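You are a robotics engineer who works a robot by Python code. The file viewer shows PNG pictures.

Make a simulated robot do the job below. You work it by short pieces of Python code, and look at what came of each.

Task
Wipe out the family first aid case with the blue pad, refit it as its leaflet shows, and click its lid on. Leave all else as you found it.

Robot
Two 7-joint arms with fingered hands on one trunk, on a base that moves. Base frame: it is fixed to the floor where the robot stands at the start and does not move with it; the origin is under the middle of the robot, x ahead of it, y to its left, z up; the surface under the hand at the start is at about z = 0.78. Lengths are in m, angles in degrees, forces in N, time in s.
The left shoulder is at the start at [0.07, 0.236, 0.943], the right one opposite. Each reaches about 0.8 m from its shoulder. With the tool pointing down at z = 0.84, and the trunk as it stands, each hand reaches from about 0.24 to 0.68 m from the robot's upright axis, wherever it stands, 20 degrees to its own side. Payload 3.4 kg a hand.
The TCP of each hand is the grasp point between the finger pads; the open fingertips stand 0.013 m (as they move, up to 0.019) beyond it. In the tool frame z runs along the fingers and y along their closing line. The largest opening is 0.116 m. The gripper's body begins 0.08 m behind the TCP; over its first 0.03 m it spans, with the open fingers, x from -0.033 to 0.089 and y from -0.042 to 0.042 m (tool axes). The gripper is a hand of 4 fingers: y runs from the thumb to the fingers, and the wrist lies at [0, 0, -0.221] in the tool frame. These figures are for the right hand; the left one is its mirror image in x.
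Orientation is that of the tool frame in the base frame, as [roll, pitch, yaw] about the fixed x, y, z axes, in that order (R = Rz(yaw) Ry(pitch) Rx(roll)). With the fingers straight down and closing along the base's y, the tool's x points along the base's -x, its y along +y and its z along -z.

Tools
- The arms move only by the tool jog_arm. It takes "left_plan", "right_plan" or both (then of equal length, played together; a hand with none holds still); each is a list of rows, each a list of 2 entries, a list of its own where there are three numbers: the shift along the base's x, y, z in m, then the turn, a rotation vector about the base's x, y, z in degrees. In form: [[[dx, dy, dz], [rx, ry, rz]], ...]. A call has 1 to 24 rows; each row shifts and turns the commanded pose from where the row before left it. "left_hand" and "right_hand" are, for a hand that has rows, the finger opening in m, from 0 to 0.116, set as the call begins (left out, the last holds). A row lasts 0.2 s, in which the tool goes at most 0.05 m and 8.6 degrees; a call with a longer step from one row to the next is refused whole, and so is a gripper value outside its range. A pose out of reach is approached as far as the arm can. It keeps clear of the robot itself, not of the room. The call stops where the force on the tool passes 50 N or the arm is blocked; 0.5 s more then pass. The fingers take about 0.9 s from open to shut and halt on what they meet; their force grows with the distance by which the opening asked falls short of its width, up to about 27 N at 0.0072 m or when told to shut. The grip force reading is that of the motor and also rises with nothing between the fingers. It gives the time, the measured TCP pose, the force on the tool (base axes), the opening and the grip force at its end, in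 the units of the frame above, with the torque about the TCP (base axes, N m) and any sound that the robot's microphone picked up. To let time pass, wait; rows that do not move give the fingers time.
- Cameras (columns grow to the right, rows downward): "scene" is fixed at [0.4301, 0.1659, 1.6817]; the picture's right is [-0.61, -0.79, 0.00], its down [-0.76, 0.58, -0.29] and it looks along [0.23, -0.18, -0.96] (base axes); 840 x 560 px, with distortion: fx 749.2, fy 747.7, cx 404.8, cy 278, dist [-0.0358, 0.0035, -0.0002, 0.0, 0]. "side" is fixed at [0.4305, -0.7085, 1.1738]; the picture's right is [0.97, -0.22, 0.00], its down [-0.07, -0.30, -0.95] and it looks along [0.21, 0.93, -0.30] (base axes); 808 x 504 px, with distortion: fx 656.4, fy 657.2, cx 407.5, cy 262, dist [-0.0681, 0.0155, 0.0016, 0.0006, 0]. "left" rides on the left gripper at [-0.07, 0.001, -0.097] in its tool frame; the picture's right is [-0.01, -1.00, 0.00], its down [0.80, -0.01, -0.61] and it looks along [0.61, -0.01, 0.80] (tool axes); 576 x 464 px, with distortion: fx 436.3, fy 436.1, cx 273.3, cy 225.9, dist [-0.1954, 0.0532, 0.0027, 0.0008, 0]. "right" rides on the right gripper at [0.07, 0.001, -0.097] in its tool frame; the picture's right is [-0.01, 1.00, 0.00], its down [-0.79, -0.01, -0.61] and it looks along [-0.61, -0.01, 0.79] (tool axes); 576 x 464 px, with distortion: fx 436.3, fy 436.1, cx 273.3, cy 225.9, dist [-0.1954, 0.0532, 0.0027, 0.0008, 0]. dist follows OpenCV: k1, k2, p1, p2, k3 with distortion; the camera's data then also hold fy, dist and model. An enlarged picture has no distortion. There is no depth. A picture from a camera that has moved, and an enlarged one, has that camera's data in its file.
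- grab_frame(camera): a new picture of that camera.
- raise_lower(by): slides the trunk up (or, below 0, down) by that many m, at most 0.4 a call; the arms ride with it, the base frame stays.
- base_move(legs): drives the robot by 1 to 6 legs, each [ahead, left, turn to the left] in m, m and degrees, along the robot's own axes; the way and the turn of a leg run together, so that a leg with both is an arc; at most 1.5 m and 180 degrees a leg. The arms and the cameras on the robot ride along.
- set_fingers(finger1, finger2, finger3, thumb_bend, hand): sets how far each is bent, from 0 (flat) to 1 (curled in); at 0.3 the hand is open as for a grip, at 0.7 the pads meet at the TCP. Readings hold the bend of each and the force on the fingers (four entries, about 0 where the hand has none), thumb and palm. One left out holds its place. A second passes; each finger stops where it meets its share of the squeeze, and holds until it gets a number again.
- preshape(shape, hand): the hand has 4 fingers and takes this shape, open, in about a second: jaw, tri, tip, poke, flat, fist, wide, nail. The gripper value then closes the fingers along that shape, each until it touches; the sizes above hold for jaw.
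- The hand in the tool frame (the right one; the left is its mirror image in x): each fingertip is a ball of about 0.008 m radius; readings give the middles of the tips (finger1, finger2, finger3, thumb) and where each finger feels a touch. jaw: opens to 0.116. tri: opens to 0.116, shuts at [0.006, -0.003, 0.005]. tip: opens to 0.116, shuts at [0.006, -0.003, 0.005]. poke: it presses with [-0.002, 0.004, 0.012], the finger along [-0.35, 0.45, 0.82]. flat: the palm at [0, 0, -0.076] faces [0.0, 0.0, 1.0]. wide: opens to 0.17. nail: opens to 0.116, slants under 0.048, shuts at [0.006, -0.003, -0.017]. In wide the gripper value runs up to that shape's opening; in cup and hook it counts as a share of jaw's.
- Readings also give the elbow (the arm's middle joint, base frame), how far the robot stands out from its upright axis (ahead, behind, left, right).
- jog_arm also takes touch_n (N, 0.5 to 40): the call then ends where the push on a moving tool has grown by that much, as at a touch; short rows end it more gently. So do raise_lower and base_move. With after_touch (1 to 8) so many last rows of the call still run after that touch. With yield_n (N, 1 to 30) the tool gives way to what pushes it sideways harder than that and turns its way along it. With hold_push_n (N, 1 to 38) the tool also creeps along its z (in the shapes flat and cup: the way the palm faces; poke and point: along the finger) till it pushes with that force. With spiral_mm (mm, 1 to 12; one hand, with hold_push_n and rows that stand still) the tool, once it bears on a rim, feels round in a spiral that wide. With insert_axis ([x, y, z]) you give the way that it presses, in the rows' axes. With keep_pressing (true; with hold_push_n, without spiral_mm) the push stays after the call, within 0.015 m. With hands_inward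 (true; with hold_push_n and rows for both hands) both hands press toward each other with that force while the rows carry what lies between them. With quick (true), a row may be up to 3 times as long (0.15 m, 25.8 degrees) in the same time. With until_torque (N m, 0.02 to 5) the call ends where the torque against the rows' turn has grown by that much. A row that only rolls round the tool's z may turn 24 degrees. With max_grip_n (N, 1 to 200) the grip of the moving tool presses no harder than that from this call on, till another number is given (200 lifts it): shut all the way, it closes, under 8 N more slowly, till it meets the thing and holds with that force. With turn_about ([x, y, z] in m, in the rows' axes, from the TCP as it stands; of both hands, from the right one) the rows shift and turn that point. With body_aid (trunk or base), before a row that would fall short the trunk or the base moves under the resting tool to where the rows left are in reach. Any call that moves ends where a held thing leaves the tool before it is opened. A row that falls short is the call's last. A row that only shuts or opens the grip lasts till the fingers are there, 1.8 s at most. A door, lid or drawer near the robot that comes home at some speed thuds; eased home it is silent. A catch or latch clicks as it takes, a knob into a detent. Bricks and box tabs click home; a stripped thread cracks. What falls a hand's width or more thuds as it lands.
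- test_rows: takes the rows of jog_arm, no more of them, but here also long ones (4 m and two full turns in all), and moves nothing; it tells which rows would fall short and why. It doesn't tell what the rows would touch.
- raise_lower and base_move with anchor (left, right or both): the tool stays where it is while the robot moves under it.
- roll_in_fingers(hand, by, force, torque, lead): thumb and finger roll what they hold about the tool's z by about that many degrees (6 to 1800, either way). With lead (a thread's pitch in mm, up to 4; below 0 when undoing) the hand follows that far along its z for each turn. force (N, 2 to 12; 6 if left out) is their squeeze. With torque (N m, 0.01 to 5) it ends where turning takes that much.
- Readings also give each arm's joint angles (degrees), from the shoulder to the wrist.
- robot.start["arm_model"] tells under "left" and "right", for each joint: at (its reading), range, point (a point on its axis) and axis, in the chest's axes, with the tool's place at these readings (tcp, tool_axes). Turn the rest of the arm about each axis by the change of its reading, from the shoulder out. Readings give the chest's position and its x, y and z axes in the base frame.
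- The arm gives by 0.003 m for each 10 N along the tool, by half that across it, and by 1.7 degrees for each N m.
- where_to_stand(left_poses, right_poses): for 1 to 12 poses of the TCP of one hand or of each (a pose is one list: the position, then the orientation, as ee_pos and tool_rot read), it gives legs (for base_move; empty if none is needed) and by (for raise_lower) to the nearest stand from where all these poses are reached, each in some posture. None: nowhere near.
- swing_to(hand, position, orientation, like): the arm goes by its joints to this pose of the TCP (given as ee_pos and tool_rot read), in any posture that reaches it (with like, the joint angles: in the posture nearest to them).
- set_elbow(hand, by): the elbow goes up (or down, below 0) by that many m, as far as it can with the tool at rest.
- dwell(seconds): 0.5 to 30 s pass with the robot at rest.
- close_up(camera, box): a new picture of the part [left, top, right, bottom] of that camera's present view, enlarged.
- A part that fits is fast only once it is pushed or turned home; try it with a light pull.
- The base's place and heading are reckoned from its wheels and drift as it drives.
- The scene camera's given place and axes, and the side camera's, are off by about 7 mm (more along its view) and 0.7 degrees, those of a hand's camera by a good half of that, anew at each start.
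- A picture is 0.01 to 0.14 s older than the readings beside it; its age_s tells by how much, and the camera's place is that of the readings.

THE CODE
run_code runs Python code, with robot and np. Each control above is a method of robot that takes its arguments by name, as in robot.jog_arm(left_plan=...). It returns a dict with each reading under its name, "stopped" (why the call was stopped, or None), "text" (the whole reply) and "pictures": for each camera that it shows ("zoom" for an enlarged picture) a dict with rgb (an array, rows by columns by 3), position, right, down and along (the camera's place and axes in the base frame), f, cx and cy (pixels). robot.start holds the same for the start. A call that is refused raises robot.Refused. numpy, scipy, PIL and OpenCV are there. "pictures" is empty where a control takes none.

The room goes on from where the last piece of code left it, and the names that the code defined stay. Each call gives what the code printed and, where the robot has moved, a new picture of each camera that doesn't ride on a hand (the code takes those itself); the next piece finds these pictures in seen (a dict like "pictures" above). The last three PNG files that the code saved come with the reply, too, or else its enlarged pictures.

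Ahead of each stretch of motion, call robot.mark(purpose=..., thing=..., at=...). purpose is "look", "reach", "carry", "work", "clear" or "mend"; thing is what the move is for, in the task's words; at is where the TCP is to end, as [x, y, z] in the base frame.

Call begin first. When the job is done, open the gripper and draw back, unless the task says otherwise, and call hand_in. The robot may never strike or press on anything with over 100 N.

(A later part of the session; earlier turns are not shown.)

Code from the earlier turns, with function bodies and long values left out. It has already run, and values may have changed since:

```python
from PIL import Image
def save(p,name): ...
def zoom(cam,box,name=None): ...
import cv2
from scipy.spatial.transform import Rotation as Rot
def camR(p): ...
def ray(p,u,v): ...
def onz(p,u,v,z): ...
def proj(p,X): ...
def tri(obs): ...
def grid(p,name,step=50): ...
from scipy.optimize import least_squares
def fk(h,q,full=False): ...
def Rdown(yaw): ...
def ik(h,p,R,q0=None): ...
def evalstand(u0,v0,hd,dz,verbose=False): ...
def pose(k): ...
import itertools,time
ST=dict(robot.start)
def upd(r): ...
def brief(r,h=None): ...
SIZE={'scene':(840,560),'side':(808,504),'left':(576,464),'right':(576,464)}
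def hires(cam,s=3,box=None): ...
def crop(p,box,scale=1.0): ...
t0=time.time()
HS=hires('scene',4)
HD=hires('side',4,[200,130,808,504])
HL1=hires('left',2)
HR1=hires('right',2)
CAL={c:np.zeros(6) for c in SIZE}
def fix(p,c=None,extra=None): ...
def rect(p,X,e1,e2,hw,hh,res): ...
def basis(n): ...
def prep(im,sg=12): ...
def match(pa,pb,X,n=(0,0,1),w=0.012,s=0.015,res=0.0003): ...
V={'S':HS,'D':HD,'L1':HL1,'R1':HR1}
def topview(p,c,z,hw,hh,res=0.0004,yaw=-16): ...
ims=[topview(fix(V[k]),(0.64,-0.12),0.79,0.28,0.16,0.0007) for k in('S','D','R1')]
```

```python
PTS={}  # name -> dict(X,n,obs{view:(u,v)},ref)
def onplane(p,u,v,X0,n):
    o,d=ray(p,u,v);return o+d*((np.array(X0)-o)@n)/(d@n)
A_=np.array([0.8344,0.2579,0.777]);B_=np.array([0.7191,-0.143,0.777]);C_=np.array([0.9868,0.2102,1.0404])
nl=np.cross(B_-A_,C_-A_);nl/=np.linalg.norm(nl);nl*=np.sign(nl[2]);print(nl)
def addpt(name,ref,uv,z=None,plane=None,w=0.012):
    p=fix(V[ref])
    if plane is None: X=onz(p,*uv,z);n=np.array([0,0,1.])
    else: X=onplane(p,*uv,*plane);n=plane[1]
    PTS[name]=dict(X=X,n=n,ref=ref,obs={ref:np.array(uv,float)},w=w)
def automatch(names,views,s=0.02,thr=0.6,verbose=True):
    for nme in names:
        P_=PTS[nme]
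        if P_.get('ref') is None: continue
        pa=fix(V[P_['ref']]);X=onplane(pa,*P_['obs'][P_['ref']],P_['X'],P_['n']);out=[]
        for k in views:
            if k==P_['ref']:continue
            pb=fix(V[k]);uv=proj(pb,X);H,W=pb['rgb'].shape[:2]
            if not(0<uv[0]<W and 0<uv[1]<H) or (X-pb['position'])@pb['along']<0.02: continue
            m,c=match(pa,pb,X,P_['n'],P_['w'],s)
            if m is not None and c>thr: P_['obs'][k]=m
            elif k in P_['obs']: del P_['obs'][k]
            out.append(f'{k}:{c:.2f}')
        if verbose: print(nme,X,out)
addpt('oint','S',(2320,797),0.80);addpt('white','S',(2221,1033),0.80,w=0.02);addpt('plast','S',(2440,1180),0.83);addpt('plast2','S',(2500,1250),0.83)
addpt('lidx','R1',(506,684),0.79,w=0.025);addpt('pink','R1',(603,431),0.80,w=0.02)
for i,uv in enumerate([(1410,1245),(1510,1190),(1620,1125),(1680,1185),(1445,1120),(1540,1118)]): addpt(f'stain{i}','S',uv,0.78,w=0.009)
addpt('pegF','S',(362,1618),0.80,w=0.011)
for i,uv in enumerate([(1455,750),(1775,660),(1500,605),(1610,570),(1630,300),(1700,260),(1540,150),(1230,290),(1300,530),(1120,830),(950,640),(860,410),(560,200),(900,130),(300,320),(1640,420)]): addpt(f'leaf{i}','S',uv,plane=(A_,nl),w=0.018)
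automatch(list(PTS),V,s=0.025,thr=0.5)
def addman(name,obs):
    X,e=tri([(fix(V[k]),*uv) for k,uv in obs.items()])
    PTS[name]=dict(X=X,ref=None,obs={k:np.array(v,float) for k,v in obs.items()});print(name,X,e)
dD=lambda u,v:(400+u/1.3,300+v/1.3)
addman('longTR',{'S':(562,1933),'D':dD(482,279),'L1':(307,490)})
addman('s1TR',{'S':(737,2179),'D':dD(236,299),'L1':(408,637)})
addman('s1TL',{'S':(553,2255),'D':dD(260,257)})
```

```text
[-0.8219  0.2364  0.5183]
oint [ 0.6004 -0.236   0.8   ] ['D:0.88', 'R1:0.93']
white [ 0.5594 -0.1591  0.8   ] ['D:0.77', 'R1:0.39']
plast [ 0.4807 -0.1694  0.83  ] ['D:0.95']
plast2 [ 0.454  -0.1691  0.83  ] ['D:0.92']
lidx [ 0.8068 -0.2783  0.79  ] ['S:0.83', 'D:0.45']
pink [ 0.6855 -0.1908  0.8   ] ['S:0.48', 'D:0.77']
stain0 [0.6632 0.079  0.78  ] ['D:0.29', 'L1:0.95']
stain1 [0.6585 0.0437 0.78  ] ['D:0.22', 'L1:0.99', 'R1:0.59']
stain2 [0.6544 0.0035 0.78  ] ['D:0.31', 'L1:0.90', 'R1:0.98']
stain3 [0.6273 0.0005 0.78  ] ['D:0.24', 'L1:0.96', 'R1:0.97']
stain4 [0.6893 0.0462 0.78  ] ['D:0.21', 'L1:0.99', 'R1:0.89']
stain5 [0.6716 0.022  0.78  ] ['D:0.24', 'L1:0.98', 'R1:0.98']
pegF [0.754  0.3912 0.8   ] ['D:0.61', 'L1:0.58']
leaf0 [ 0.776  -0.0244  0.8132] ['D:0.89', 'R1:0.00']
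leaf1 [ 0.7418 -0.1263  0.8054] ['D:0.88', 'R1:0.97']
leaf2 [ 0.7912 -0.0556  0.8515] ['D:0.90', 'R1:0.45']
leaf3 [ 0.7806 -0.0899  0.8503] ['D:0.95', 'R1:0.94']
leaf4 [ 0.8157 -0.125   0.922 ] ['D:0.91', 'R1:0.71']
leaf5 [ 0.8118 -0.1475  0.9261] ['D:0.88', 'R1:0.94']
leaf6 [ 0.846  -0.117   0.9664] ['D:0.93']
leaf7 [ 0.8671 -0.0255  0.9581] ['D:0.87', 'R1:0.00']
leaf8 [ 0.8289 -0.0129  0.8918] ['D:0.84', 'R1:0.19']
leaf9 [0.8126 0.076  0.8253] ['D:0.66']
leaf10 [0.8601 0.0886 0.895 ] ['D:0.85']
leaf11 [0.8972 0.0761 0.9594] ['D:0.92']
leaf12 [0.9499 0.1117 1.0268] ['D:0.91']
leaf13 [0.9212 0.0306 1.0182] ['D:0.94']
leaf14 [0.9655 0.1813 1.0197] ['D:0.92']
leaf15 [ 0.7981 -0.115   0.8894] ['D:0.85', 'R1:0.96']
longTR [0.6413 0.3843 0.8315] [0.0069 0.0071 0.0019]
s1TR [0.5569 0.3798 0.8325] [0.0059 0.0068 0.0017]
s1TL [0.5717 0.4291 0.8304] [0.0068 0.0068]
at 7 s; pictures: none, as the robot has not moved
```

```python
from scipy.sparse import lil_matrix
VC={}  # per view small corrections
PRI={'scene':np.r_[[np.radians(0.8)]*3,0.009,0.009,0.014],'side':np.r_[[np.radians(0.8)]*3,0.009,0.009,0.014],'left':np.r_[[np.radians(0.35)]*3,0.003,0.003,0.005],'right':np.r_[[np.radians(0.35)]*3,0.003,0.003,0.005]}
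VPRI=np.r_[[np.radians(0.08)]*3,[0.0004]*3]
def fv(k): return fix(V[k],extra=VC.get(k))
def BA(verbose=True,sig=0.0003):
    cams=list(SIZE);hv=[k for k in V if V[k]['cam'] in('left','right')]
    names=[n for n in PTS if len(PTS[n]['obs'])>=2 or 'known' in PTS[n]]
    x0=np.r_[np.concatenate([CAL[c] for c in cams]),np.concatenate([VC.get(k,np.zeros(6)) for k in hv]),np.concatenate([PTS[n]['X'] for n in names])]
    o1=24;o2=24+6*len(hv)
    byv={k:[(i,PTS[n]['obs'][k]) for i,n in enumerate(names) if k in PTS[n]['obs']] for k in V}
    byv={k:(np.array([a for a,b in l]),np.array([b for a,b in l])) for k,l in byv.items() if l}
    kn=[(i,PTS[n]['known']) for i,n in enumerate(names) if 'known' in PTS[n]]
    def res(x,split=False):
        X=x[o2:].reshape(-1,3);out={}
        for k,(ii,uv) in byv.items():
            c=x[6*cams.index(V[k]['cam']):][:6];e=x[o1+6*hv.index(k):][:6] if k in hv else None
            p=fix(V[k],c,e);d=(X[ii]-p['position'])@p['along']
            out[k]=(np.atleast_2d(proj(p,X[ii]))-uv)*(d/p['f'])[:,None]/sig
        if split: return out
        r=[np.sign(v.ravel())*np.sqrt(2*(np.sqrt(1+v.ravel()**2)-1)) for v in out.values()]
        r+=[x[6*i:6*i+6]/PRI[c] for i,c in enumerate(cams)]+[x[o1+6*i:o1+6*i+6]/VPRI for i in range(len(hv))]
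        r+=[(X[i]-k[0])/k[1] for i,k in kn]
        return np.concatenate(r)
    s=least_squares(res,x0,x_scale=0.001,max_nfev=60)
    x=s.x
    for i,c in enumerate(cams): CAL[c]=x[6*i:6*i+6].copy()
    for i,k in enumerate(hv): VC[k]=x[o1+6*i:o1+6*i+6].copy()
    for i,n in enumerate(names): PTS[n]['X']=x[o2+3*i:o2+3*i+3].copy()
    out=res(x,True);cov=np.linalg.inv(s.jac.T@s.jac+1e-6*np.eye(len(x)));sd=np.sqrt(np.diag(cov))
    for i,n in enumerate(names): PTS[n]['sd']=sd[o2+3*i:o2+3*i+3]
    if verbose:
        for i,c in enumerate(cams): print(c,np.degrees(CAL[c][:3]).round(2),(CAL[c][3:]*1000).round(1),'sd',np.degrees(sd[6*i:6*i+3]).round(2),(sd[6*i+3:6*i+6]*1000).round(1))
        for k,v in out.items():
            e=np.linalg.norm(v,axis=1)*sig*1000
            print(k,len(e),'med mm',np.median(e).round(2),[(names[byv[k][0][j]],round(e[j],1)) for j in np.where(e>0.9)[0]], (np.degrees(VC[k][:3]).round(2),(VC[k][3:]*1000).round(1)) if k in VC else '')
for n,k in[('stain1','R1'),('pegF','D'),('pegF','L1')]: PTS[n]['obs'].pop(k,None)
BA();automatch(list(PTS),V,s=0.004,thr=0.7,verbose=False);BA()
for n in('oint','white','plast','lidx','stain2','stain0','pegF','longTR','s1TR','s1TL'):print(n,PTS[n]['X'],PTS[n].get('sd'),list(PTS[n]['obs']))
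def Rof(rot): return Rot.from_euler('xyz',rot,degrees=True).as_matrix()
def tips(h): return np.array(ST[h+'_ee_pos'])+np.array(ST[h+'_fingertips'])@Rof(ST[h+'_tool_rot']).T
def draw(p,pts=(),lines=(),balls=(),box=None,scale=1,col=(255,255,0)):
    q=crop(p,box,scale) if box is not None else p
    im=np.ascontiguousarray(np.asarray(q['rgb']).astype(np.uint8)).copy()
    I=lambda uv:(int(round(uv[0]*16)),int(round(uv[1]*16)))
    for X in pts: cv2.circle(im,I(proj(q,X)),40,(255,0,255),1,cv2.LINE_AA,4)
    for L in lines:
        L=np.array(L,float)
        if ((L-q['position'])@q['along']).min()<0.01: continue
        uv=proj(q,L)
        for a,b in zip(uv[:-1],uv[1:]): cv2.line(im,I(a),I(b),col,1,cv2.LINE_AA,4)
    for X,r in balls: cv2.circle(im,I(proj(q,X)),int(16*r*q['f']/((X-q['position'])@q['along'])),(255,60,60),1,cv2.LINE_AA,4)
    return im
def around(p,X,r):
    uv=proj(p,X);k=r*p['f']/((np.array(X)-p['position'])@p['along']);return [uv[0]-k,uv[1]-k,uv[0]+k,uv[1]+k]
def view(p,X,r,size=500,**kw):
    b=around(p,X,r);im=draw(p,box=b,scale=size/(b[2]-b[0]),**kw);return cv2.resize(im,(size,size))
def sheet(ims,name,cols=3):
    while len(ims)%cols: ims=ims+[np.zeros_like(ims[0])]
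    Image.fromarray(np.vstack([np.hstack(ims[i:i+cols]) for i in range(0,len(ims),cols)])).save(name)
tr,tl=tips('right'),tips('left');bl=[(X,0.008) for X in np.r_[tr,tl]]
sheet([view(fv('D'),tr[2:].mean(0),0.04,balls=bl),view(fv('S'),tr[:2].mean(0),0.04,balls=bl),view(fv('S'),tl[2:].mean(0),0.04,balls=bl),view(fv('R1'),tr[0],0.02,balls=bl),view(fv('R1'),tr[3],0.02,balls=bl),view(fv('L1'),tl[3],0.02,balls=bl)],'a.png')
```

```text
scene [ 0.62 -0.27  0.68] [ 0.3 -1.2 -3.9] sd [0.29 0.27 0.23] [4.3 4.6 6.3]
side [ 0.26  0.07 -0.22] [-2.4 -3.3 10.2] sd [0.25 0.23 0.32] [3.8 4.6 6.8]
left [ 0.02 -0.11 -0.19] [ 0.1 -1.3 -1.5] sd [0.3  0.27 0.23] [2.7 2.6 3. ]
right [ 0.16 -0.08 -0.3 ] [-0.4 -0.9 -1.7] sd [0.3  0.25 0.24] [2.6 2.5 2.8]
S 30 med mm 0.04 [] 
D 24 med mm 0.04 [] 
L1 8 med mm 0.07 [] (array([ 0.  , -0.01, -0.01]), array([ 0., -0., -0.]))
R1 12 med mm 0.06 [] (array([ 0.01, -0.  , -0.02]), array([-0., -0., -0.]))
scene [ 0.62 -0.26  0.68] [ 0.  -1.3 -3.8] sd [0.29 0.28 0.23] [4.3 4.6 6.3]
side [ 0.24  0.06 -0.2 ] [-2.2 -3.6 10.3] sd [0.25 0.23 0.32] [3.8 4.6 6.8]
left [ 0.02 -0.11 -0.18] [ 0.1 -1.3 -1.4] sd [0.3  0.27 0.24] [2.7 2.6 3. ]
right [ 0.16 -0.06 -0.29] [-0.5 -0.9 -1.7] sd [0.3  0.25 0.24] [2.6 2.5 2.8]
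S 30 med mm 0.04 [] 
D 24 med mm 0.03 [] 
L1 8 med mm 0.06 [] (array([ 0.  , -0.01, -0.01]), array([ 0., -0., -0.]))
R1 11 med mm 0.04 [] (array([ 0.01, -0.  , -0.02]), array([-0., -0., -0.]))
oint [ 0.6072 -0.2361  0.8111] [0.0028 0.0033 0.0039] ['S', 'D', 'R1']
white [ 0.5671 -0.1591  0.8109] [0.0028 0.0029 0.0039] ['S', 'D']
plast [ 0.4879 -0.166   0.8461] [0.003  0.003  0.0038] ['S', 'D']
lidx [ 0.7968 -0.2742  0.798 ] [0.0034 0.0037 0.0045] ['R1', 'S']
stain2 [0.6634 0.0016 0.7922] [0.0027 0.0025 0.0039] ['S', 'L1', 'R1']
stain0 [0.6729 0.0766 0.7924] [0.0028 0.0025 0.0039] ['S', 'L1']
pegF [0.754  0.3912 0.8   ] None ['S']
longTR [0.6471 0.3805 0.8414] [0.0031 0.004  0.004 ] ['S', 'D', 'L1']
s1TR [0.5636 0.3769 0.841 ] [0.0032 0.004  0.004 ] ['S', 'D', 'L1']
s1TL [0.5782 0.4263 0.8402] [0.0032 0.0044 0.0041] ['S', 'D']
at 7 s; pictures: a.png
```

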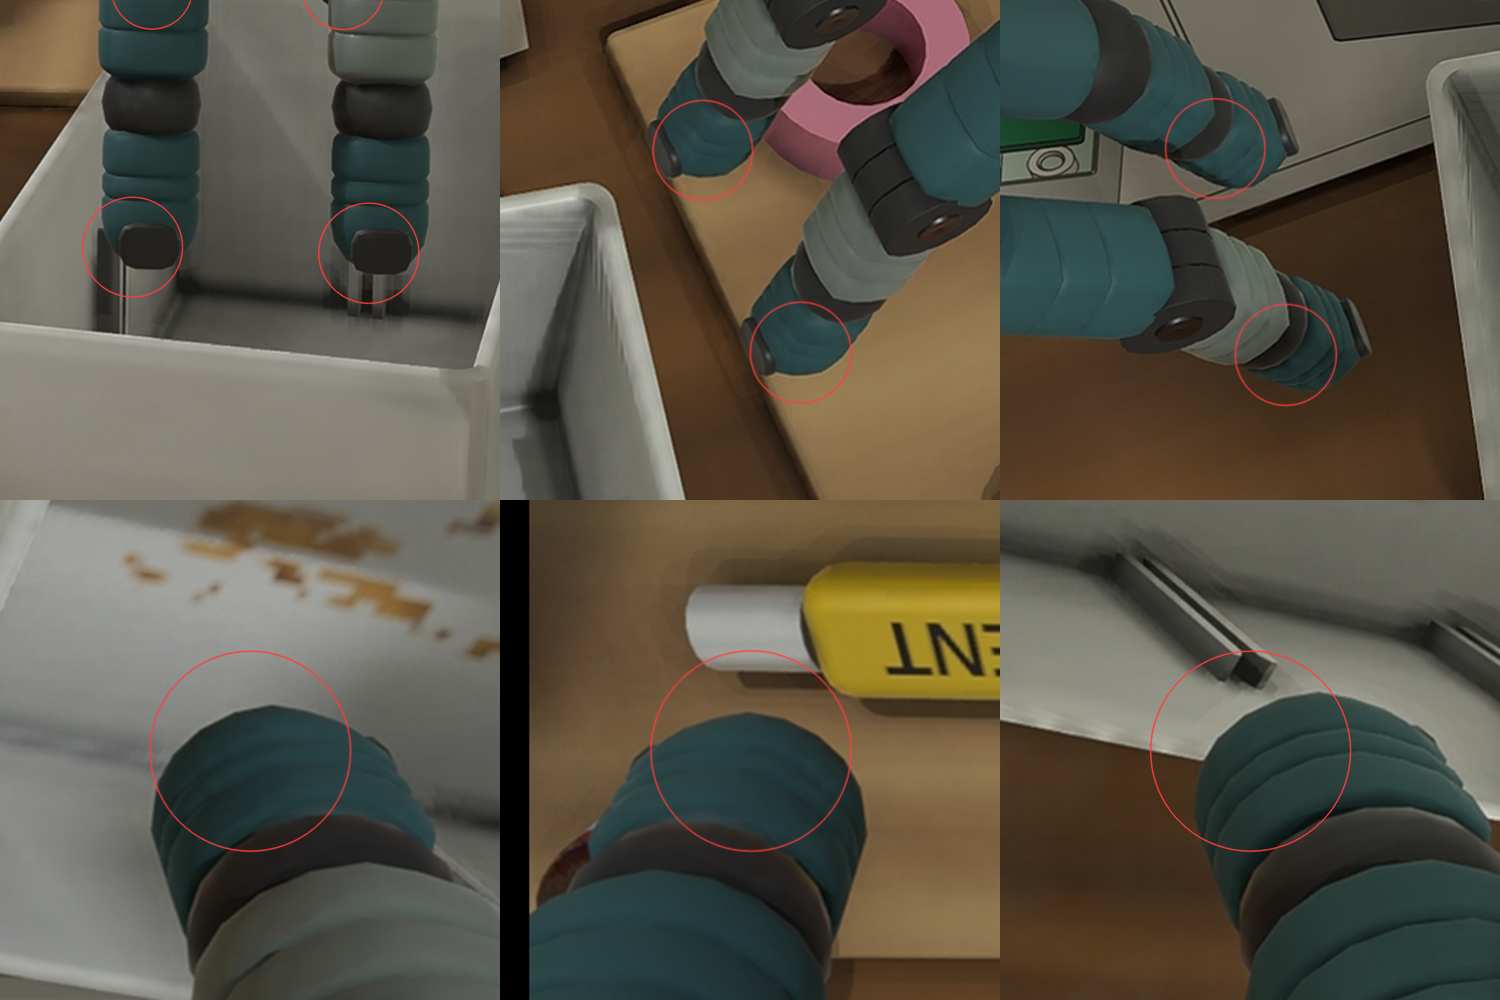

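```python
def Rz(a): return Rot.from_euler('z',a,degrees=True).as_matrix()
def boxl(c,yaw,sx,sy,z0,z1):
    R=Rz(yaw);C=np.array([c[0],c[1],0.])
    q=[C+R@np.array([a*sx/2,b*sy/2,0]) for a,b in[(-1,-1),(1,-1),(1,1),(-1,1),(-1,-1)]]
    e=np.array([0,0,1.])
    return [[x+e*z0 for x in q],[x+e*z1 for x in q]]+[[x+e*z0,x+e*z1] for x in q[:4]]
def circ(c,r,z,n=40): return [[c[0]+r*np.cos(t),c[1]+r*np.sin(t),z] for t in np.linspace(0,2*np.pi,n)]
def T(*o): return tri([(fv(k),u,v) for k,u,v in o])
print(T(('S',2518,1485),('D',209,1067)))
for k,a,b in[('BR',(1903,803),(664/.55,484/.55)),('FR',(1997,1178),(428/.55,459/.55)),('BL',(1070,950),(712/.55,324/.55))]:
    print(k,T(('S',*a),('D',*b)))
print('FL',T(('S',1125,1341),('L1',896,341)))
print('board',T(('S',1850+40/.75,330+286/.75),('D',801/.55,698/.55),('R1',716,472)))
c=(0.4075,-0.1115)
L=boxl(c,-16,0.022,0.05,0.815,0.862)+boxl(c,-16,0.032,0.056,0.792,0.812)
sheet([view(fv(k),[*c,0.825],0.055,700,lines=L) for k in 'SD'],'a.png',2)
```

```text
(array([ 0.4091, -0.1156,  0.8652]), array([0.0006, 0.0006]))
BR (array([ 0.6656, -0.1063,  0.8845]), array([0.0002, 0.0002]))
FR (array([ 0.5617, -0.0543,  0.8849]), array([0.0002, 0.0002]))
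BL (array([0.7778, 0.1099, 0.886 ]), array([0.0002, 0.0002]))
FL (array([0.6736, 0.1632, 0.8877]), array([0.0005, 0.0005]))
board (array([ 0.7177, -0.1578,  0.7924]), array([0.0006, 0.0008, 0.0012]))
at 7 s; pictures: a.png
```

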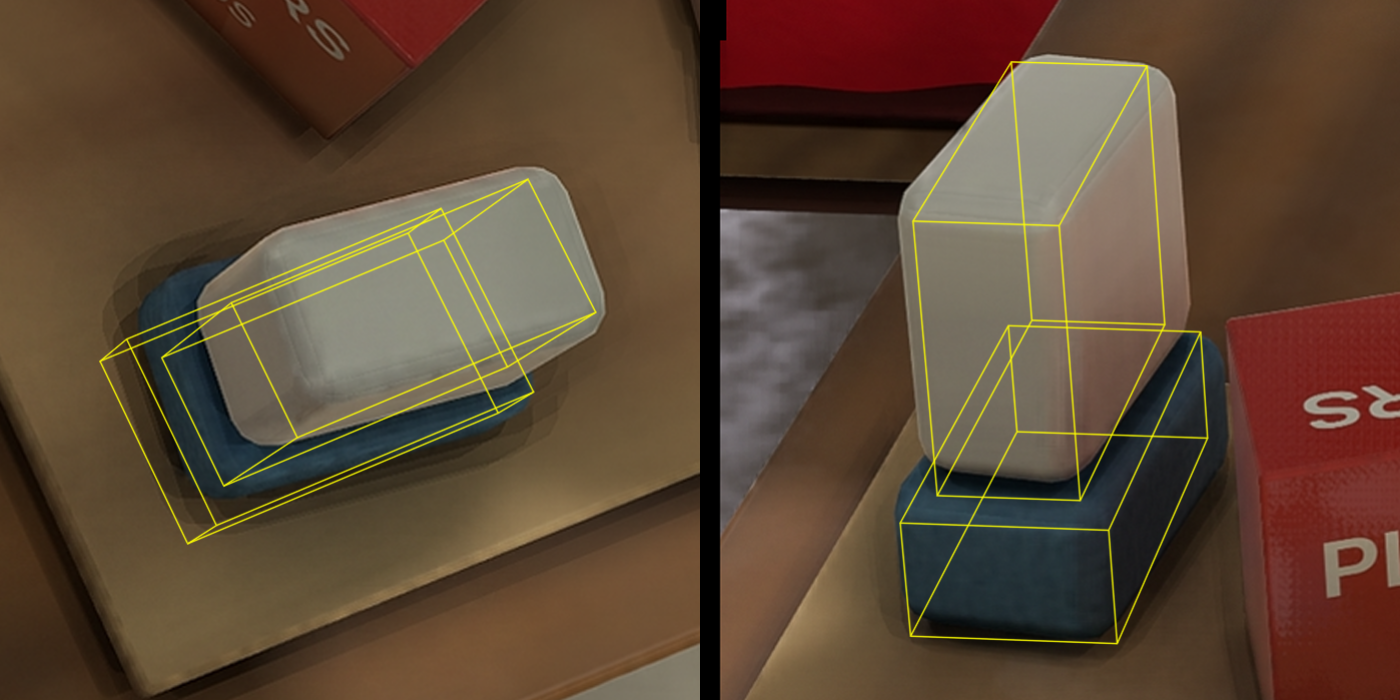

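```python
c=(0.4093,-0.1148)
L=boxl(c,-23,0.026,0.05,0.817,0.865)+boxl(c,-23,0.034,0.056,0.793,0.815)
sheet([view(fv(k),[*c,0.825],0.055,600,lines=L) for k in 'SD'],'a.png',2)
CC=np.array([0.6697,0.0279,0]);CY=-27.3
def cs(a,b,z): return CC+Rz(CY)@np.array([a,b,0])+np.array([0,0,z])
L=boxl(CC,CY,0.116,0.244,0.787,0.885)
sheet([view(fv(k),cs(0,0,0.84),0.15,750,lines=L) for k in ['S','D','L1','R1']],'b.png',2)
def floorview(p,z=0.7922,res=0.0003):
    im=np.ascontiguousarray(topview(p,CC,z,0.13,0.065,res,CY))
    for a in np.arange(-0.06,0.061,0.02):
        for b in np.arange(-0.12,0.121,0.02):
            cv2.drawMarker(im,(int((0.13-b)/res),int((0.065-a)/res)),(0,0,255) if abs(a)+abs(b)>1e-6 else (255,0,0),cv2.MARKER_CROSS,6)
    return im
sheet([floorview(fv(k)) for k in['S','L1','R1']],'c.png',1)
```

```text
at 7 s; pictures: a.png, b.png, c.png
```

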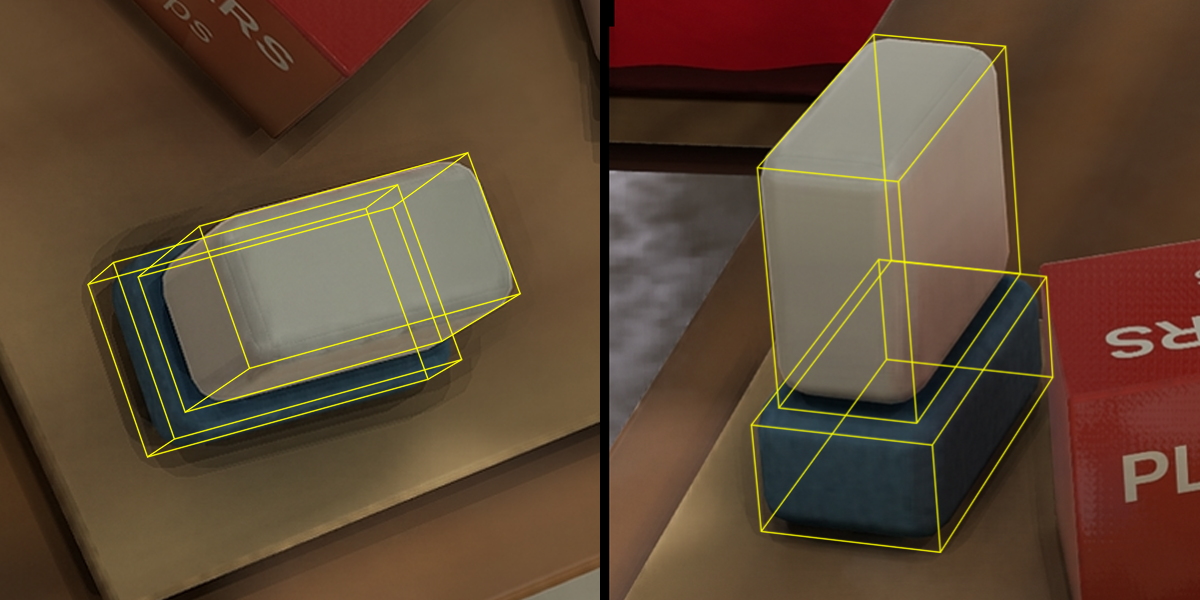

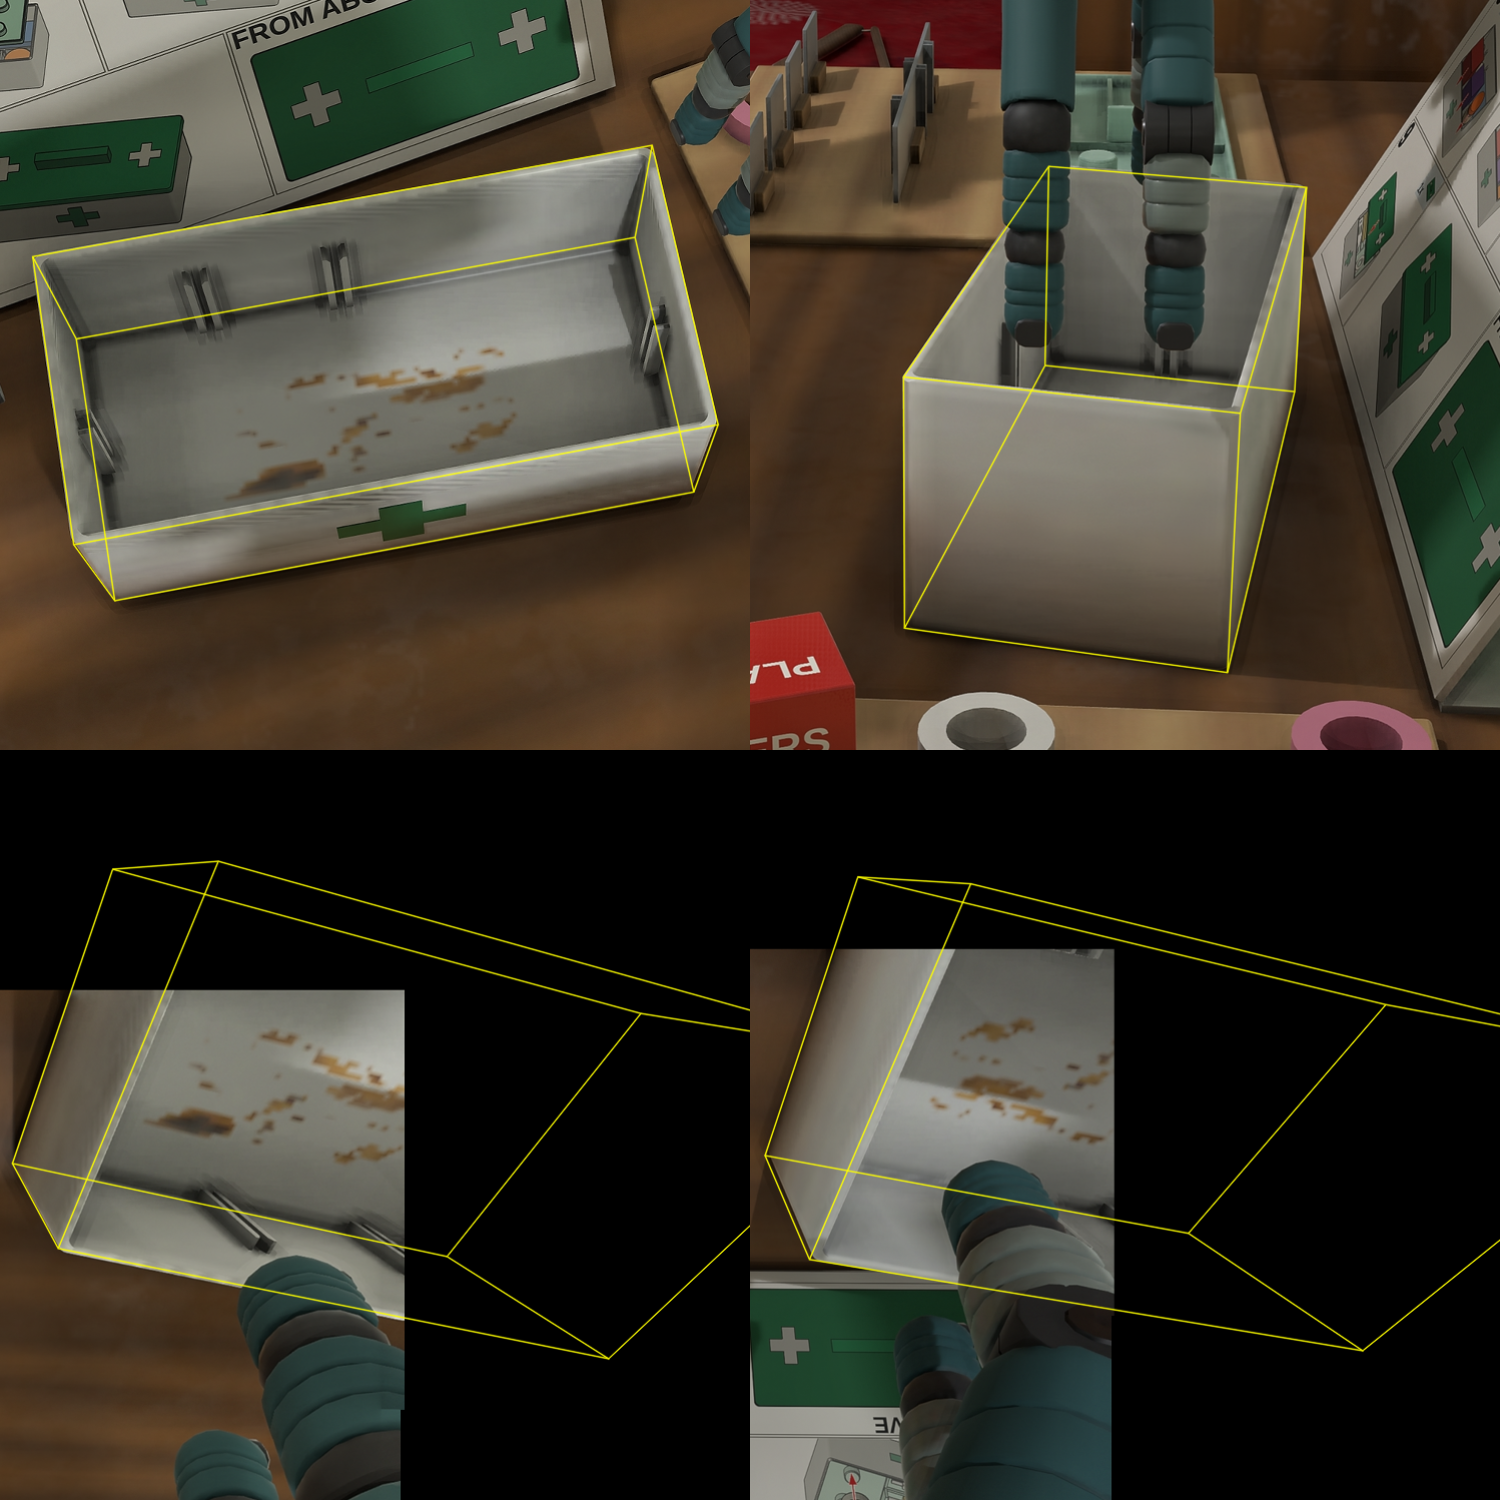

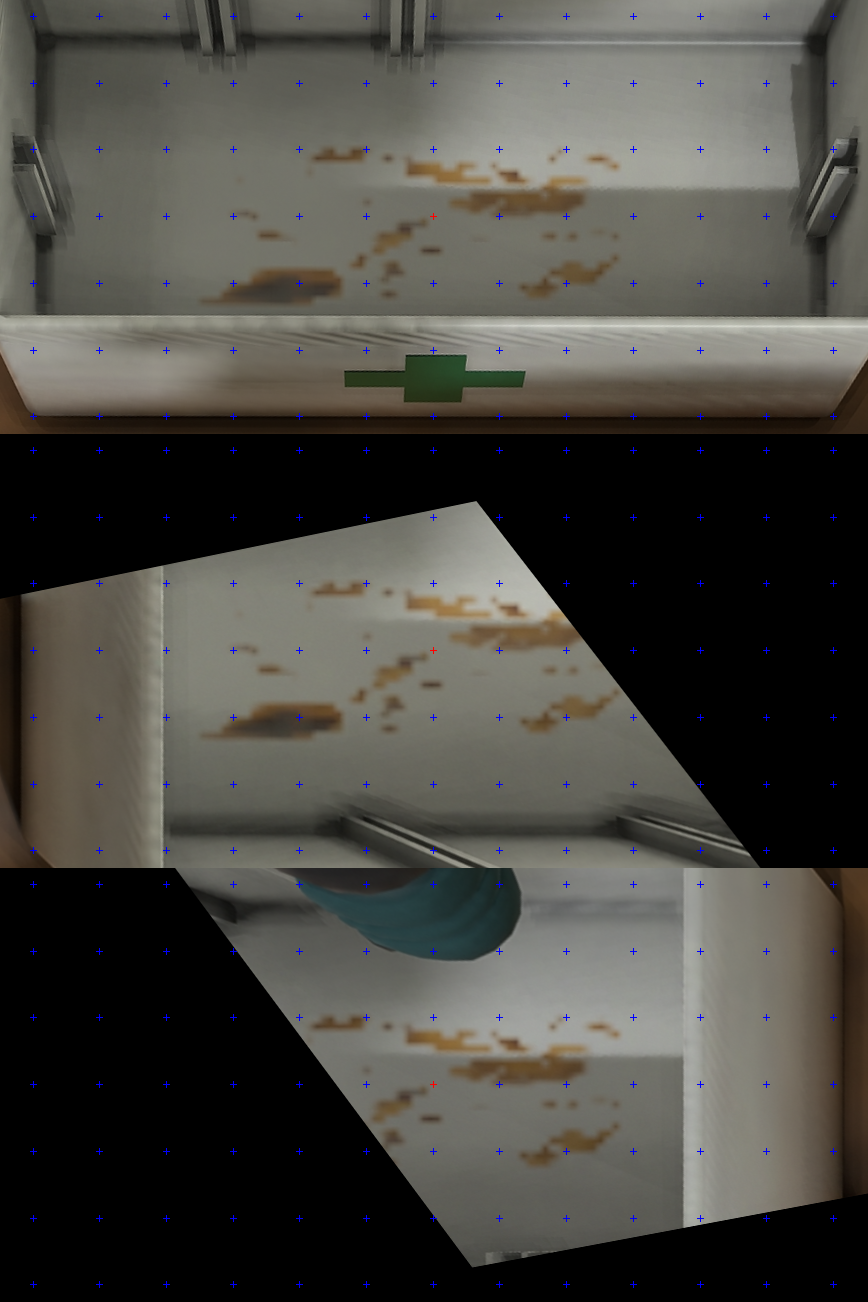

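```python
def cur(h): return np.array(ST[h+'_ee_pos'],float),Rof(ST[h+'_tool_rot'])
def yawof(R): return np.degrees(np.arctan2(R[1,0],R[0,0]))
def plan(h,wps,step=0.035,rstep=7.5,n=None,blend=0.3,turn=None,ease=True):
    """wps: list of (pos, yaw or None, [tiltR]); yaw is unwrapped against the present one (nearest, unless turn gives the total turn)"""
    p0,R0=cur(h);y0=yawof(R0);tilt0=Rot.from_matrix(R0@Rdown(y0).T).as_rotvec()
    K=[np.r_[p0,y0,tilt0]]
    for w in wps:
        y=K[-1][3] if w[1] is None else K[-1][3]+((w[1]-K[-1][3]+180)%360-180)
        K.append(np.r_[w[0],y,np.radians(w[2]) if len(w)>2 else np.zeros(3)])
    K=np.array(K)
    cost=lambda d:np.maximum(np.linalg.norm(d[:,:3],axis=1)/step,np.hypot(d[:,3],np.degrees(np.linalg.norm(d[:,4:],axis=1)))/rstep)
    Q=[K[0]]
    for i in range(1,len(K)-1):
        la,lb=np.linalg.norm(K[i,:3]-K[i-1,:3]),np.linalg.norm(K[i+1,:3]-K[i,:3]);r=min(blend*min(la,lb),0.04)
        a=K[i]+(K[i-1]-K[i])*r/max(la,1e-6);b=K[i]+(K[i+1]-K[i])*r/max(lb,1e-6)
        Q+=[(1-t)**2*a+2*t*(1-t)*K[i]+t*t*b for t in np.linspace(0,1,7)]
    Q=np.array(Q+[K[-1]]);s=np.r_[0,np.cumsum(cost(np.diff(Q,axis=0))+1e-9)]
    if n is None: n=max(1,int(np.ceil(s[-1]+(1.0 if ease and s[-1]>1.5 else 0))))
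    w=np.ones(n)
    if ease and n>=3: w[0]=0.6;w[-1]=0.4
    t=np.r_[0,np.cumsum(w)]/w.sum()*s[-1]
    Z=np.stack([np.interp(t,s,Q[:,j]) for j in range(7)],1)
    Rs=[Rot.from_rotvec(z[4:]).as_matrix()@Rdown(z[3]) for z in Z]
    return [[(Z[i+1,:3]-Z[i,:3]).round(5).tolist(),np.degrees(Rot.from_matrix(Rs[i+1]@Rs[i].T).as_rotvec()).round(3).tolist()] for i in range(n)]
ZR=[[0,0,0],[0,0,0]]
def jog(h,rows,hand=None,quiet=False,**kw):
    a={h+'_plan':rows}
    if hand is not None:a[h+'_hand']=hand
    r=upd(robot.jog_arm(**a,**kw))
    if not quiet: brief(r,h)
    ex=[l for l in r['text'].split('\n') if l and not l.startswith(('t:','left_','right_','trunk','robot x','stands','chest'))]
    if ex: print('  !',ex)
    return r
def test(**kw): print(robot.test_rows(**kw)['text'][:600])
PAD=np.array([0.4093,-0.1148,0.793]);PADY=247
wr=[((0.44,-0.125,0.955),PADY-15),((PAD[0],PAD[1],0.905),PADY)]
wl=[((0.68,0.494,0.95),254)]
n=max(len(plan('right',wr)),len(plan('left',wl)));pr,pl=plan('right',wr,n=n),plan('left',wl,n=n)
print(n);test(left_plan=pl,right_plan=pr)
test(right_plan=pr+[[[0,0,-0.065],[0,0,0]]])
```

```text
14
right hand would fall short: row 13 (row 13: joint 4 at its end (1 is at the shoulder); short by 0.024 m and 6.0 degrees; the last pose is in reach with the trunk moved by 0.05 m; with body_aid the robot looks for a place from which the rows are in reach)
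left fingertips at the last pose, as now bent (base frame): [[0.621, 0.532, 0.945], [0.611, 0.496, 0.945], [0.737, 0.459, 0.945], [0.748, 0.496, 0.945]]
right fingertips at the last pose, as now bent (base frame): [[0.343, -0.106, 0.902], [0.357, -0.071, 0.902], [0.479, -0.122, 0.902], [0.464, -0.157, 0.902]]
right hand would fall short: row 13, 14 (row 13: joint 4 at its end (1 is at the shoulder); short by 0.024 m and 6.0 degrees; another posture of the arm reaches the last pose; with body_aid the robot looks for a place from which the rows are in reach)
right fingertips at the last pose, as now bent (base frame): [[0.343, -0.106, 0.837], [0.357, -0.071, 0.837], [0.479, -0.122, 0.837], [0.464, -0.157, 0.837]]
at 7 s; pictures: scene, side
```

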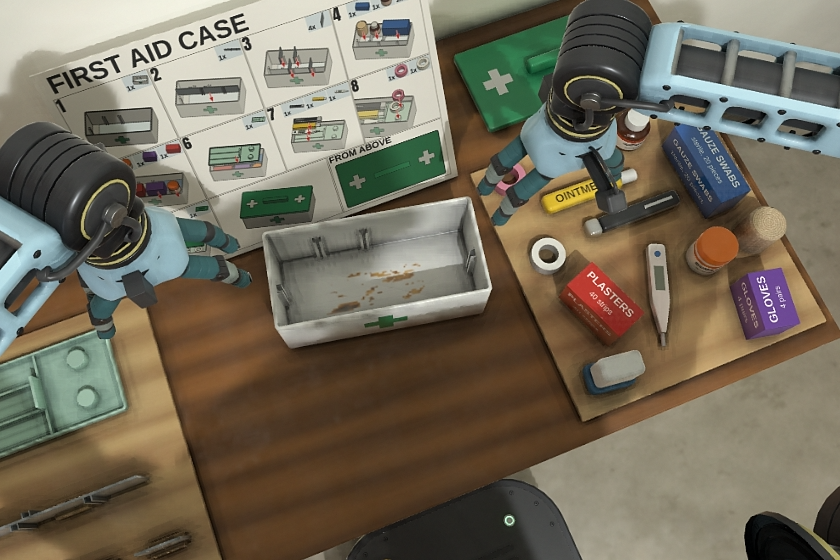

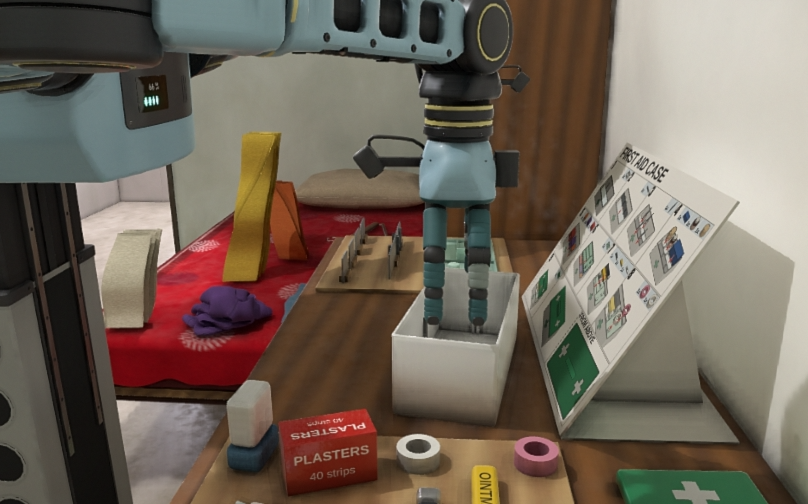

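```python
cS=lambda u,v:(1850+u/.75,330+v/.75)
def topbox(view_,pix,z):
    Q=np.array([onz(fv(view_),*p,z) for p in pix]);c=Q.mean(0)
    e=(Q[1]-Q[0]+Q[2]-Q[3])/2;g=(Q[3]-Q[0]+Q[2]-Q[1])/2
    return c,np.degrees(np.arctan2(e[1],e[0])),np.linalg.norm(e),np.linalg.norm(g),Q
pb=topbox('S',[cS(408,554),cS(567,707),cS(491,778),cS(330,626)],0.8461);print(pb)
print((pb[4]-PAD)@Rz(-23))
sheet([view(fv(k),pb[0]-[0,0,.025],0.07,600,lines=boxl(pb[0],pb[1],pb[2],pb[3],0.793,0.8461)) for k in 'SD'],'a.png',2)
```

```text
(array([ 0.4783, -0.1602,  0.8461]), np.float64(-175.35533264486014), np.float64(0.08382724437871336), np.float64(0.043075766263535126), array([[ 0.5216, -0.1787,  0.8461],
       [ 0.4377, -0.1846,  0.8461],
       [ 0.4353, -0.1425,  0.8461],
       [ 0.5185, -0.1348,  0.8461]]))
[[ 0.1283 -0.0149  0.0531]
 [ 0.0534 -0.0532  0.0531]
 [ 0.0347 -0.0154  0.0531]
 [ 0.1083  0.0242  0.0531]]
at 7 s; pictures: a.png
```

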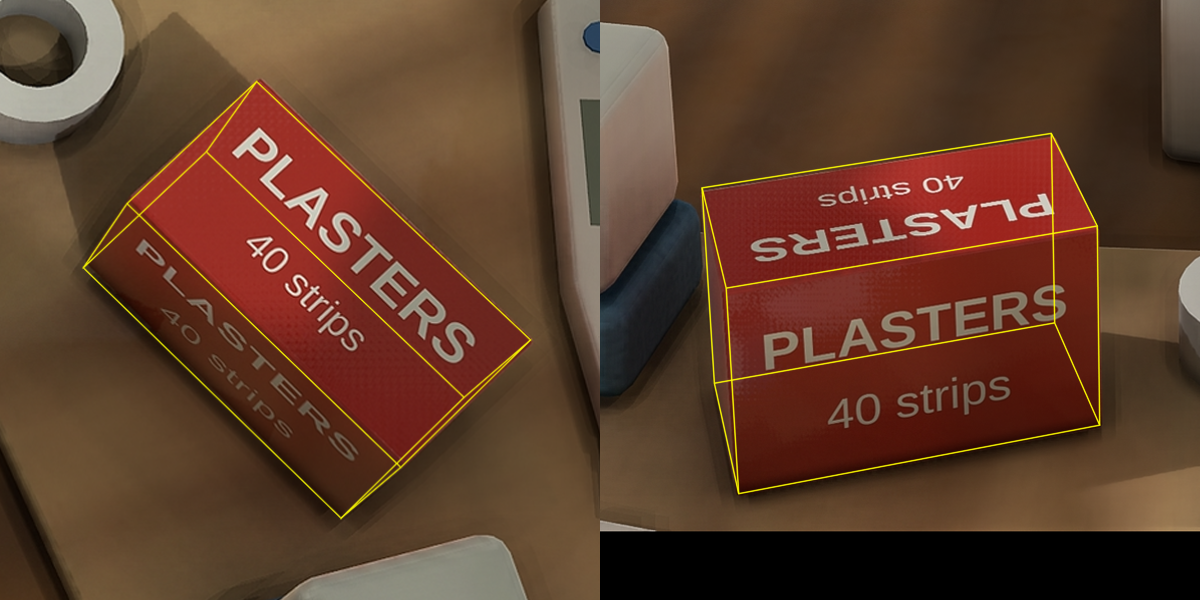

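```python
robot.mark(purpose='reach',thing='blue pad',at=[0.409,-0.115,0.85])
r=upd(robot.raise_lower(by=0.06,anchor='both'));brief(r)
wr=[((0.45,-0.125,0.945),PADY-15),((PAD[0],PAD[1],0.90),PADY)]
wl=[((0.68,0.494,0.95),254)]
n=max(len(plan('right',wr)),len(plan('left',wl)));pr,pl=plan('right',wr,n=n),plan('left',wl,n=n)
t=robot.test_rows(left_plan=pl,right_plan=pr)['text'];print(t[:300])
if 'fall short' not in t.split('\n')[0] or 'no ' in t[:20]:
    r=upd(robot.jog_arm(left_plan=pl,right_plan=pr,right_hand=0.036,left_hand=0.05));brief(r);print(r['chest position'])
    V['R2']=hires('right',2);V['L2']=hires('left',2)
    save(crop(V['R2'],[0,0,1344,1086],0.7),'a.png');save(crop(V['L2'],[0,0,1344,1086],0.7),'b.png')
```

```text
t=8.4 stopped=None
 left: p=[0.7304 0.2231 1.023 ] rot=[179.9, -0.2, 163.6] F=[-0.1, -0.1, 0.6] T=[-0.01, 0.03, -0.01] gap=0.1158 grip=0.0 q=[104.4, 42.2, -110.9, 98.0, -80.9, 77.7, -37.2]
 right: p=[ 0.6013 -0.1531  0.9708] rot=[-179.9, -0.2, 163.6] F=[0.4, -0.2, -0.4] T=[0.03, 0.01, 0.0] gap=0.1156 grip=0.1 q=[89.8, 51.1, -101.6, 102.2, -92.6, 78.6, 141.4]
every row is in reach
left fingertips at the last pose, as now bent (base frame): [[0.62, 0.531, 0.946], [0.609, 0.495, 0.946], [0.736, 0.458, 0.947], [0.747, 0.495, 0.947]]
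right fingertips at the last pose, as now bent (base frame): [[0.34, -0.106, 0.896], [0.355, -0.071, 0.896], [0.476, -0.122, 0
t=12.2 stopped=None
 left: p=[0.679  0.4942 0.9509] rot=[179.8, 0.1, -105.9] F=[-0.6, -0.3, 0.5] T=[0.01, -0.05, 0.03] gap=0.0498 grip=0.0 q=[103.2, 93.1, -119.1, 114.5, -97.5, 76.0, 22.9]
 right: p=[ 0.4094 -0.1142  0.9013] rot=[180.0, 0.1, -112.7] F=[-0.4, -0.4, -0.1] T=[0.02, 0.01, 0.03] gap=0.0352 grip=0.1 q=[79.3, 75.3, -113.6, 140.7, -119.2, 71.4, 77.1]
[0.2096, 0.1896, 1.2635]
at 12 s; pictures: scene, side, a.png, b.png
```

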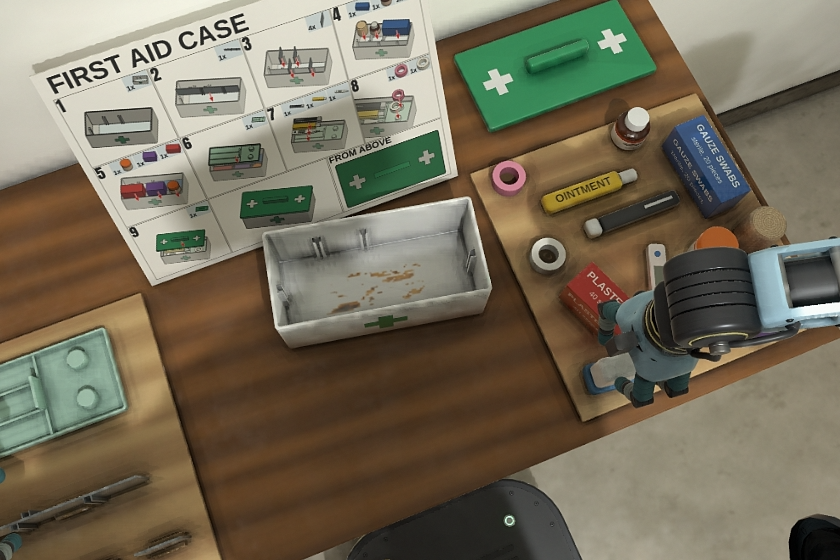

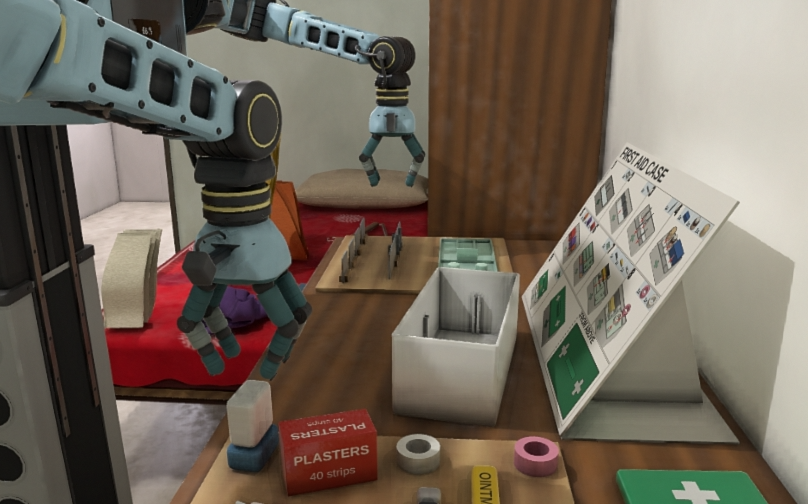

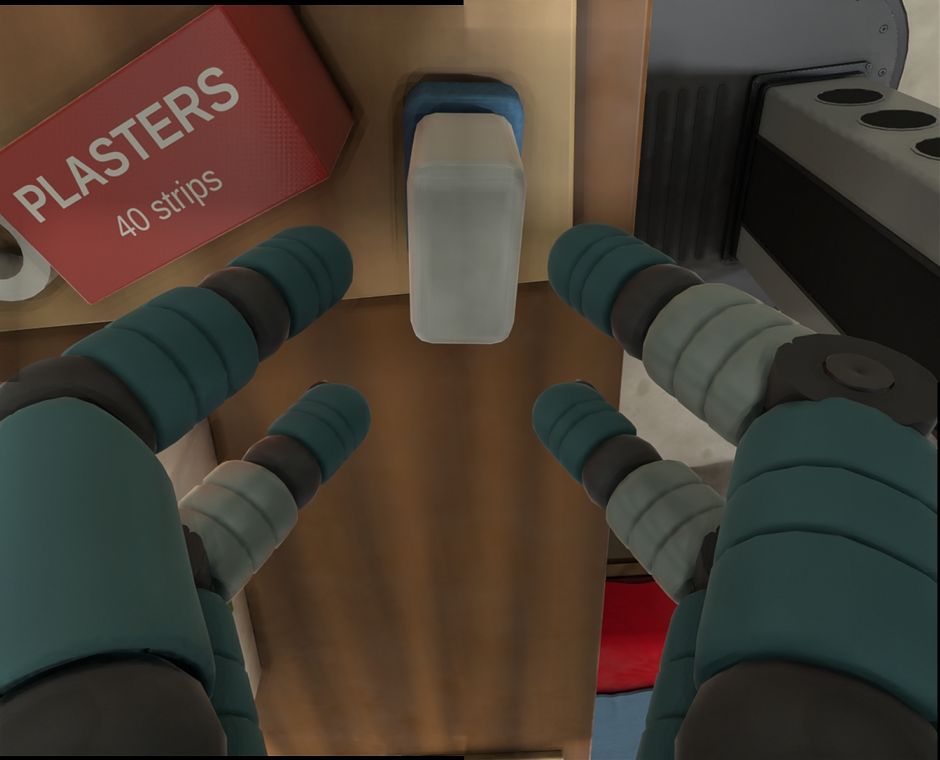

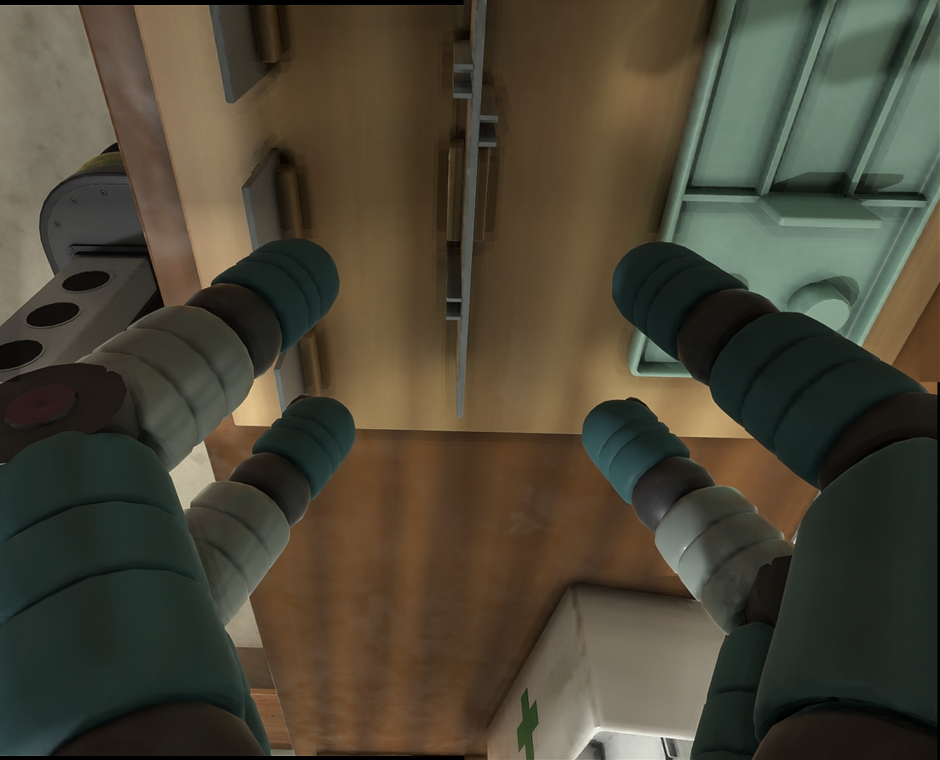

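```python
D2=hires('side',5,[160,200,330,390]);D2l=hires('side',6,[340,90,450,200])
def handplane(p,h,x0,res=0.0002):
    P_,R=cur(h);im=np.ascontiguousarray(rect(p,P_+R@np.array([x0,0,-0.045]),R[:,1],R[:,2],0.08,0.07,res))
    for y in np.arange(-0.08,0.081,0.01):
        for z in np.arange(-0.11,0.021,0.01):
            cv2.drawMarker(im,(int(round((y+0.08)/res)),int(round((z+0.115)/res))),(255,255,0) if (abs(y)>1e-6 and abs(z)>1e-6) else (255,0,0),cv2.MARKER_CROSS,5)
    for t in ST[h+'_fingertips']:
        if abs(t[0]-x0)<0.01: cv2.circle(im,(int(round((t[1]+0.08)/res)),int(round((t[2]+0.115)/res))),int(0.008/res),(255,0,255),1)
    return im
sheet([handplane(fix(D2),'right',0.019),handplane(fix(D2l),'left',0.019)],'a.png',2)
print(ST['right_fingertips'],ST['right_bend'],ST['left_fingertips'],ST['left_bend'])
automatch(['plast','plast2'],['R2'],s=0.008)
addpt('plast3','S',cS(425,665),0.846,w=0.007);automatch(['plast3'],['D','R2'],s=0.008)
k=1/0.7
PTS['longTR']['obs']['L2']=np.array([460*k,416*k])
sheet([view(fv(v),X,0.012,400,pts=[X]) for X in[PTS['longTR']['X'],np.array([0.7935,0.43,0.82]),np.array([0.585,0.45,0.84])] for v in['S','D','L1','L2']],'b.png',4)
```

```text
[[0.0184, 0.0253, 0.0052], [-0.0181, 0.0252, 0.0049], [-0.0192, -0.0264, 0.0052], [0.019, -0.0258, 0.0046]] [0.58, 0.58, 0.58, 0.58] [[-0.0191, 0.0327, 0.0049], [0.0193, 0.0322, 0.0047], [0.0195, -0.033, 0.0054], [-0.0193, -0.0332, 0.0044]] [0.53, 0.53, 0.53, 0.53]
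plast [ 0.4879 -0.166   0.8461] ['R2:0.99']
plast2 [ 0.4616 -0.1653  0.8459] ['R2:0.98']
plast3 [ 0.4839 -0.1532  0.846 ] ['D:0.97', 'R2:0.96']
at 12 s; pictures: a.png, b.png
```

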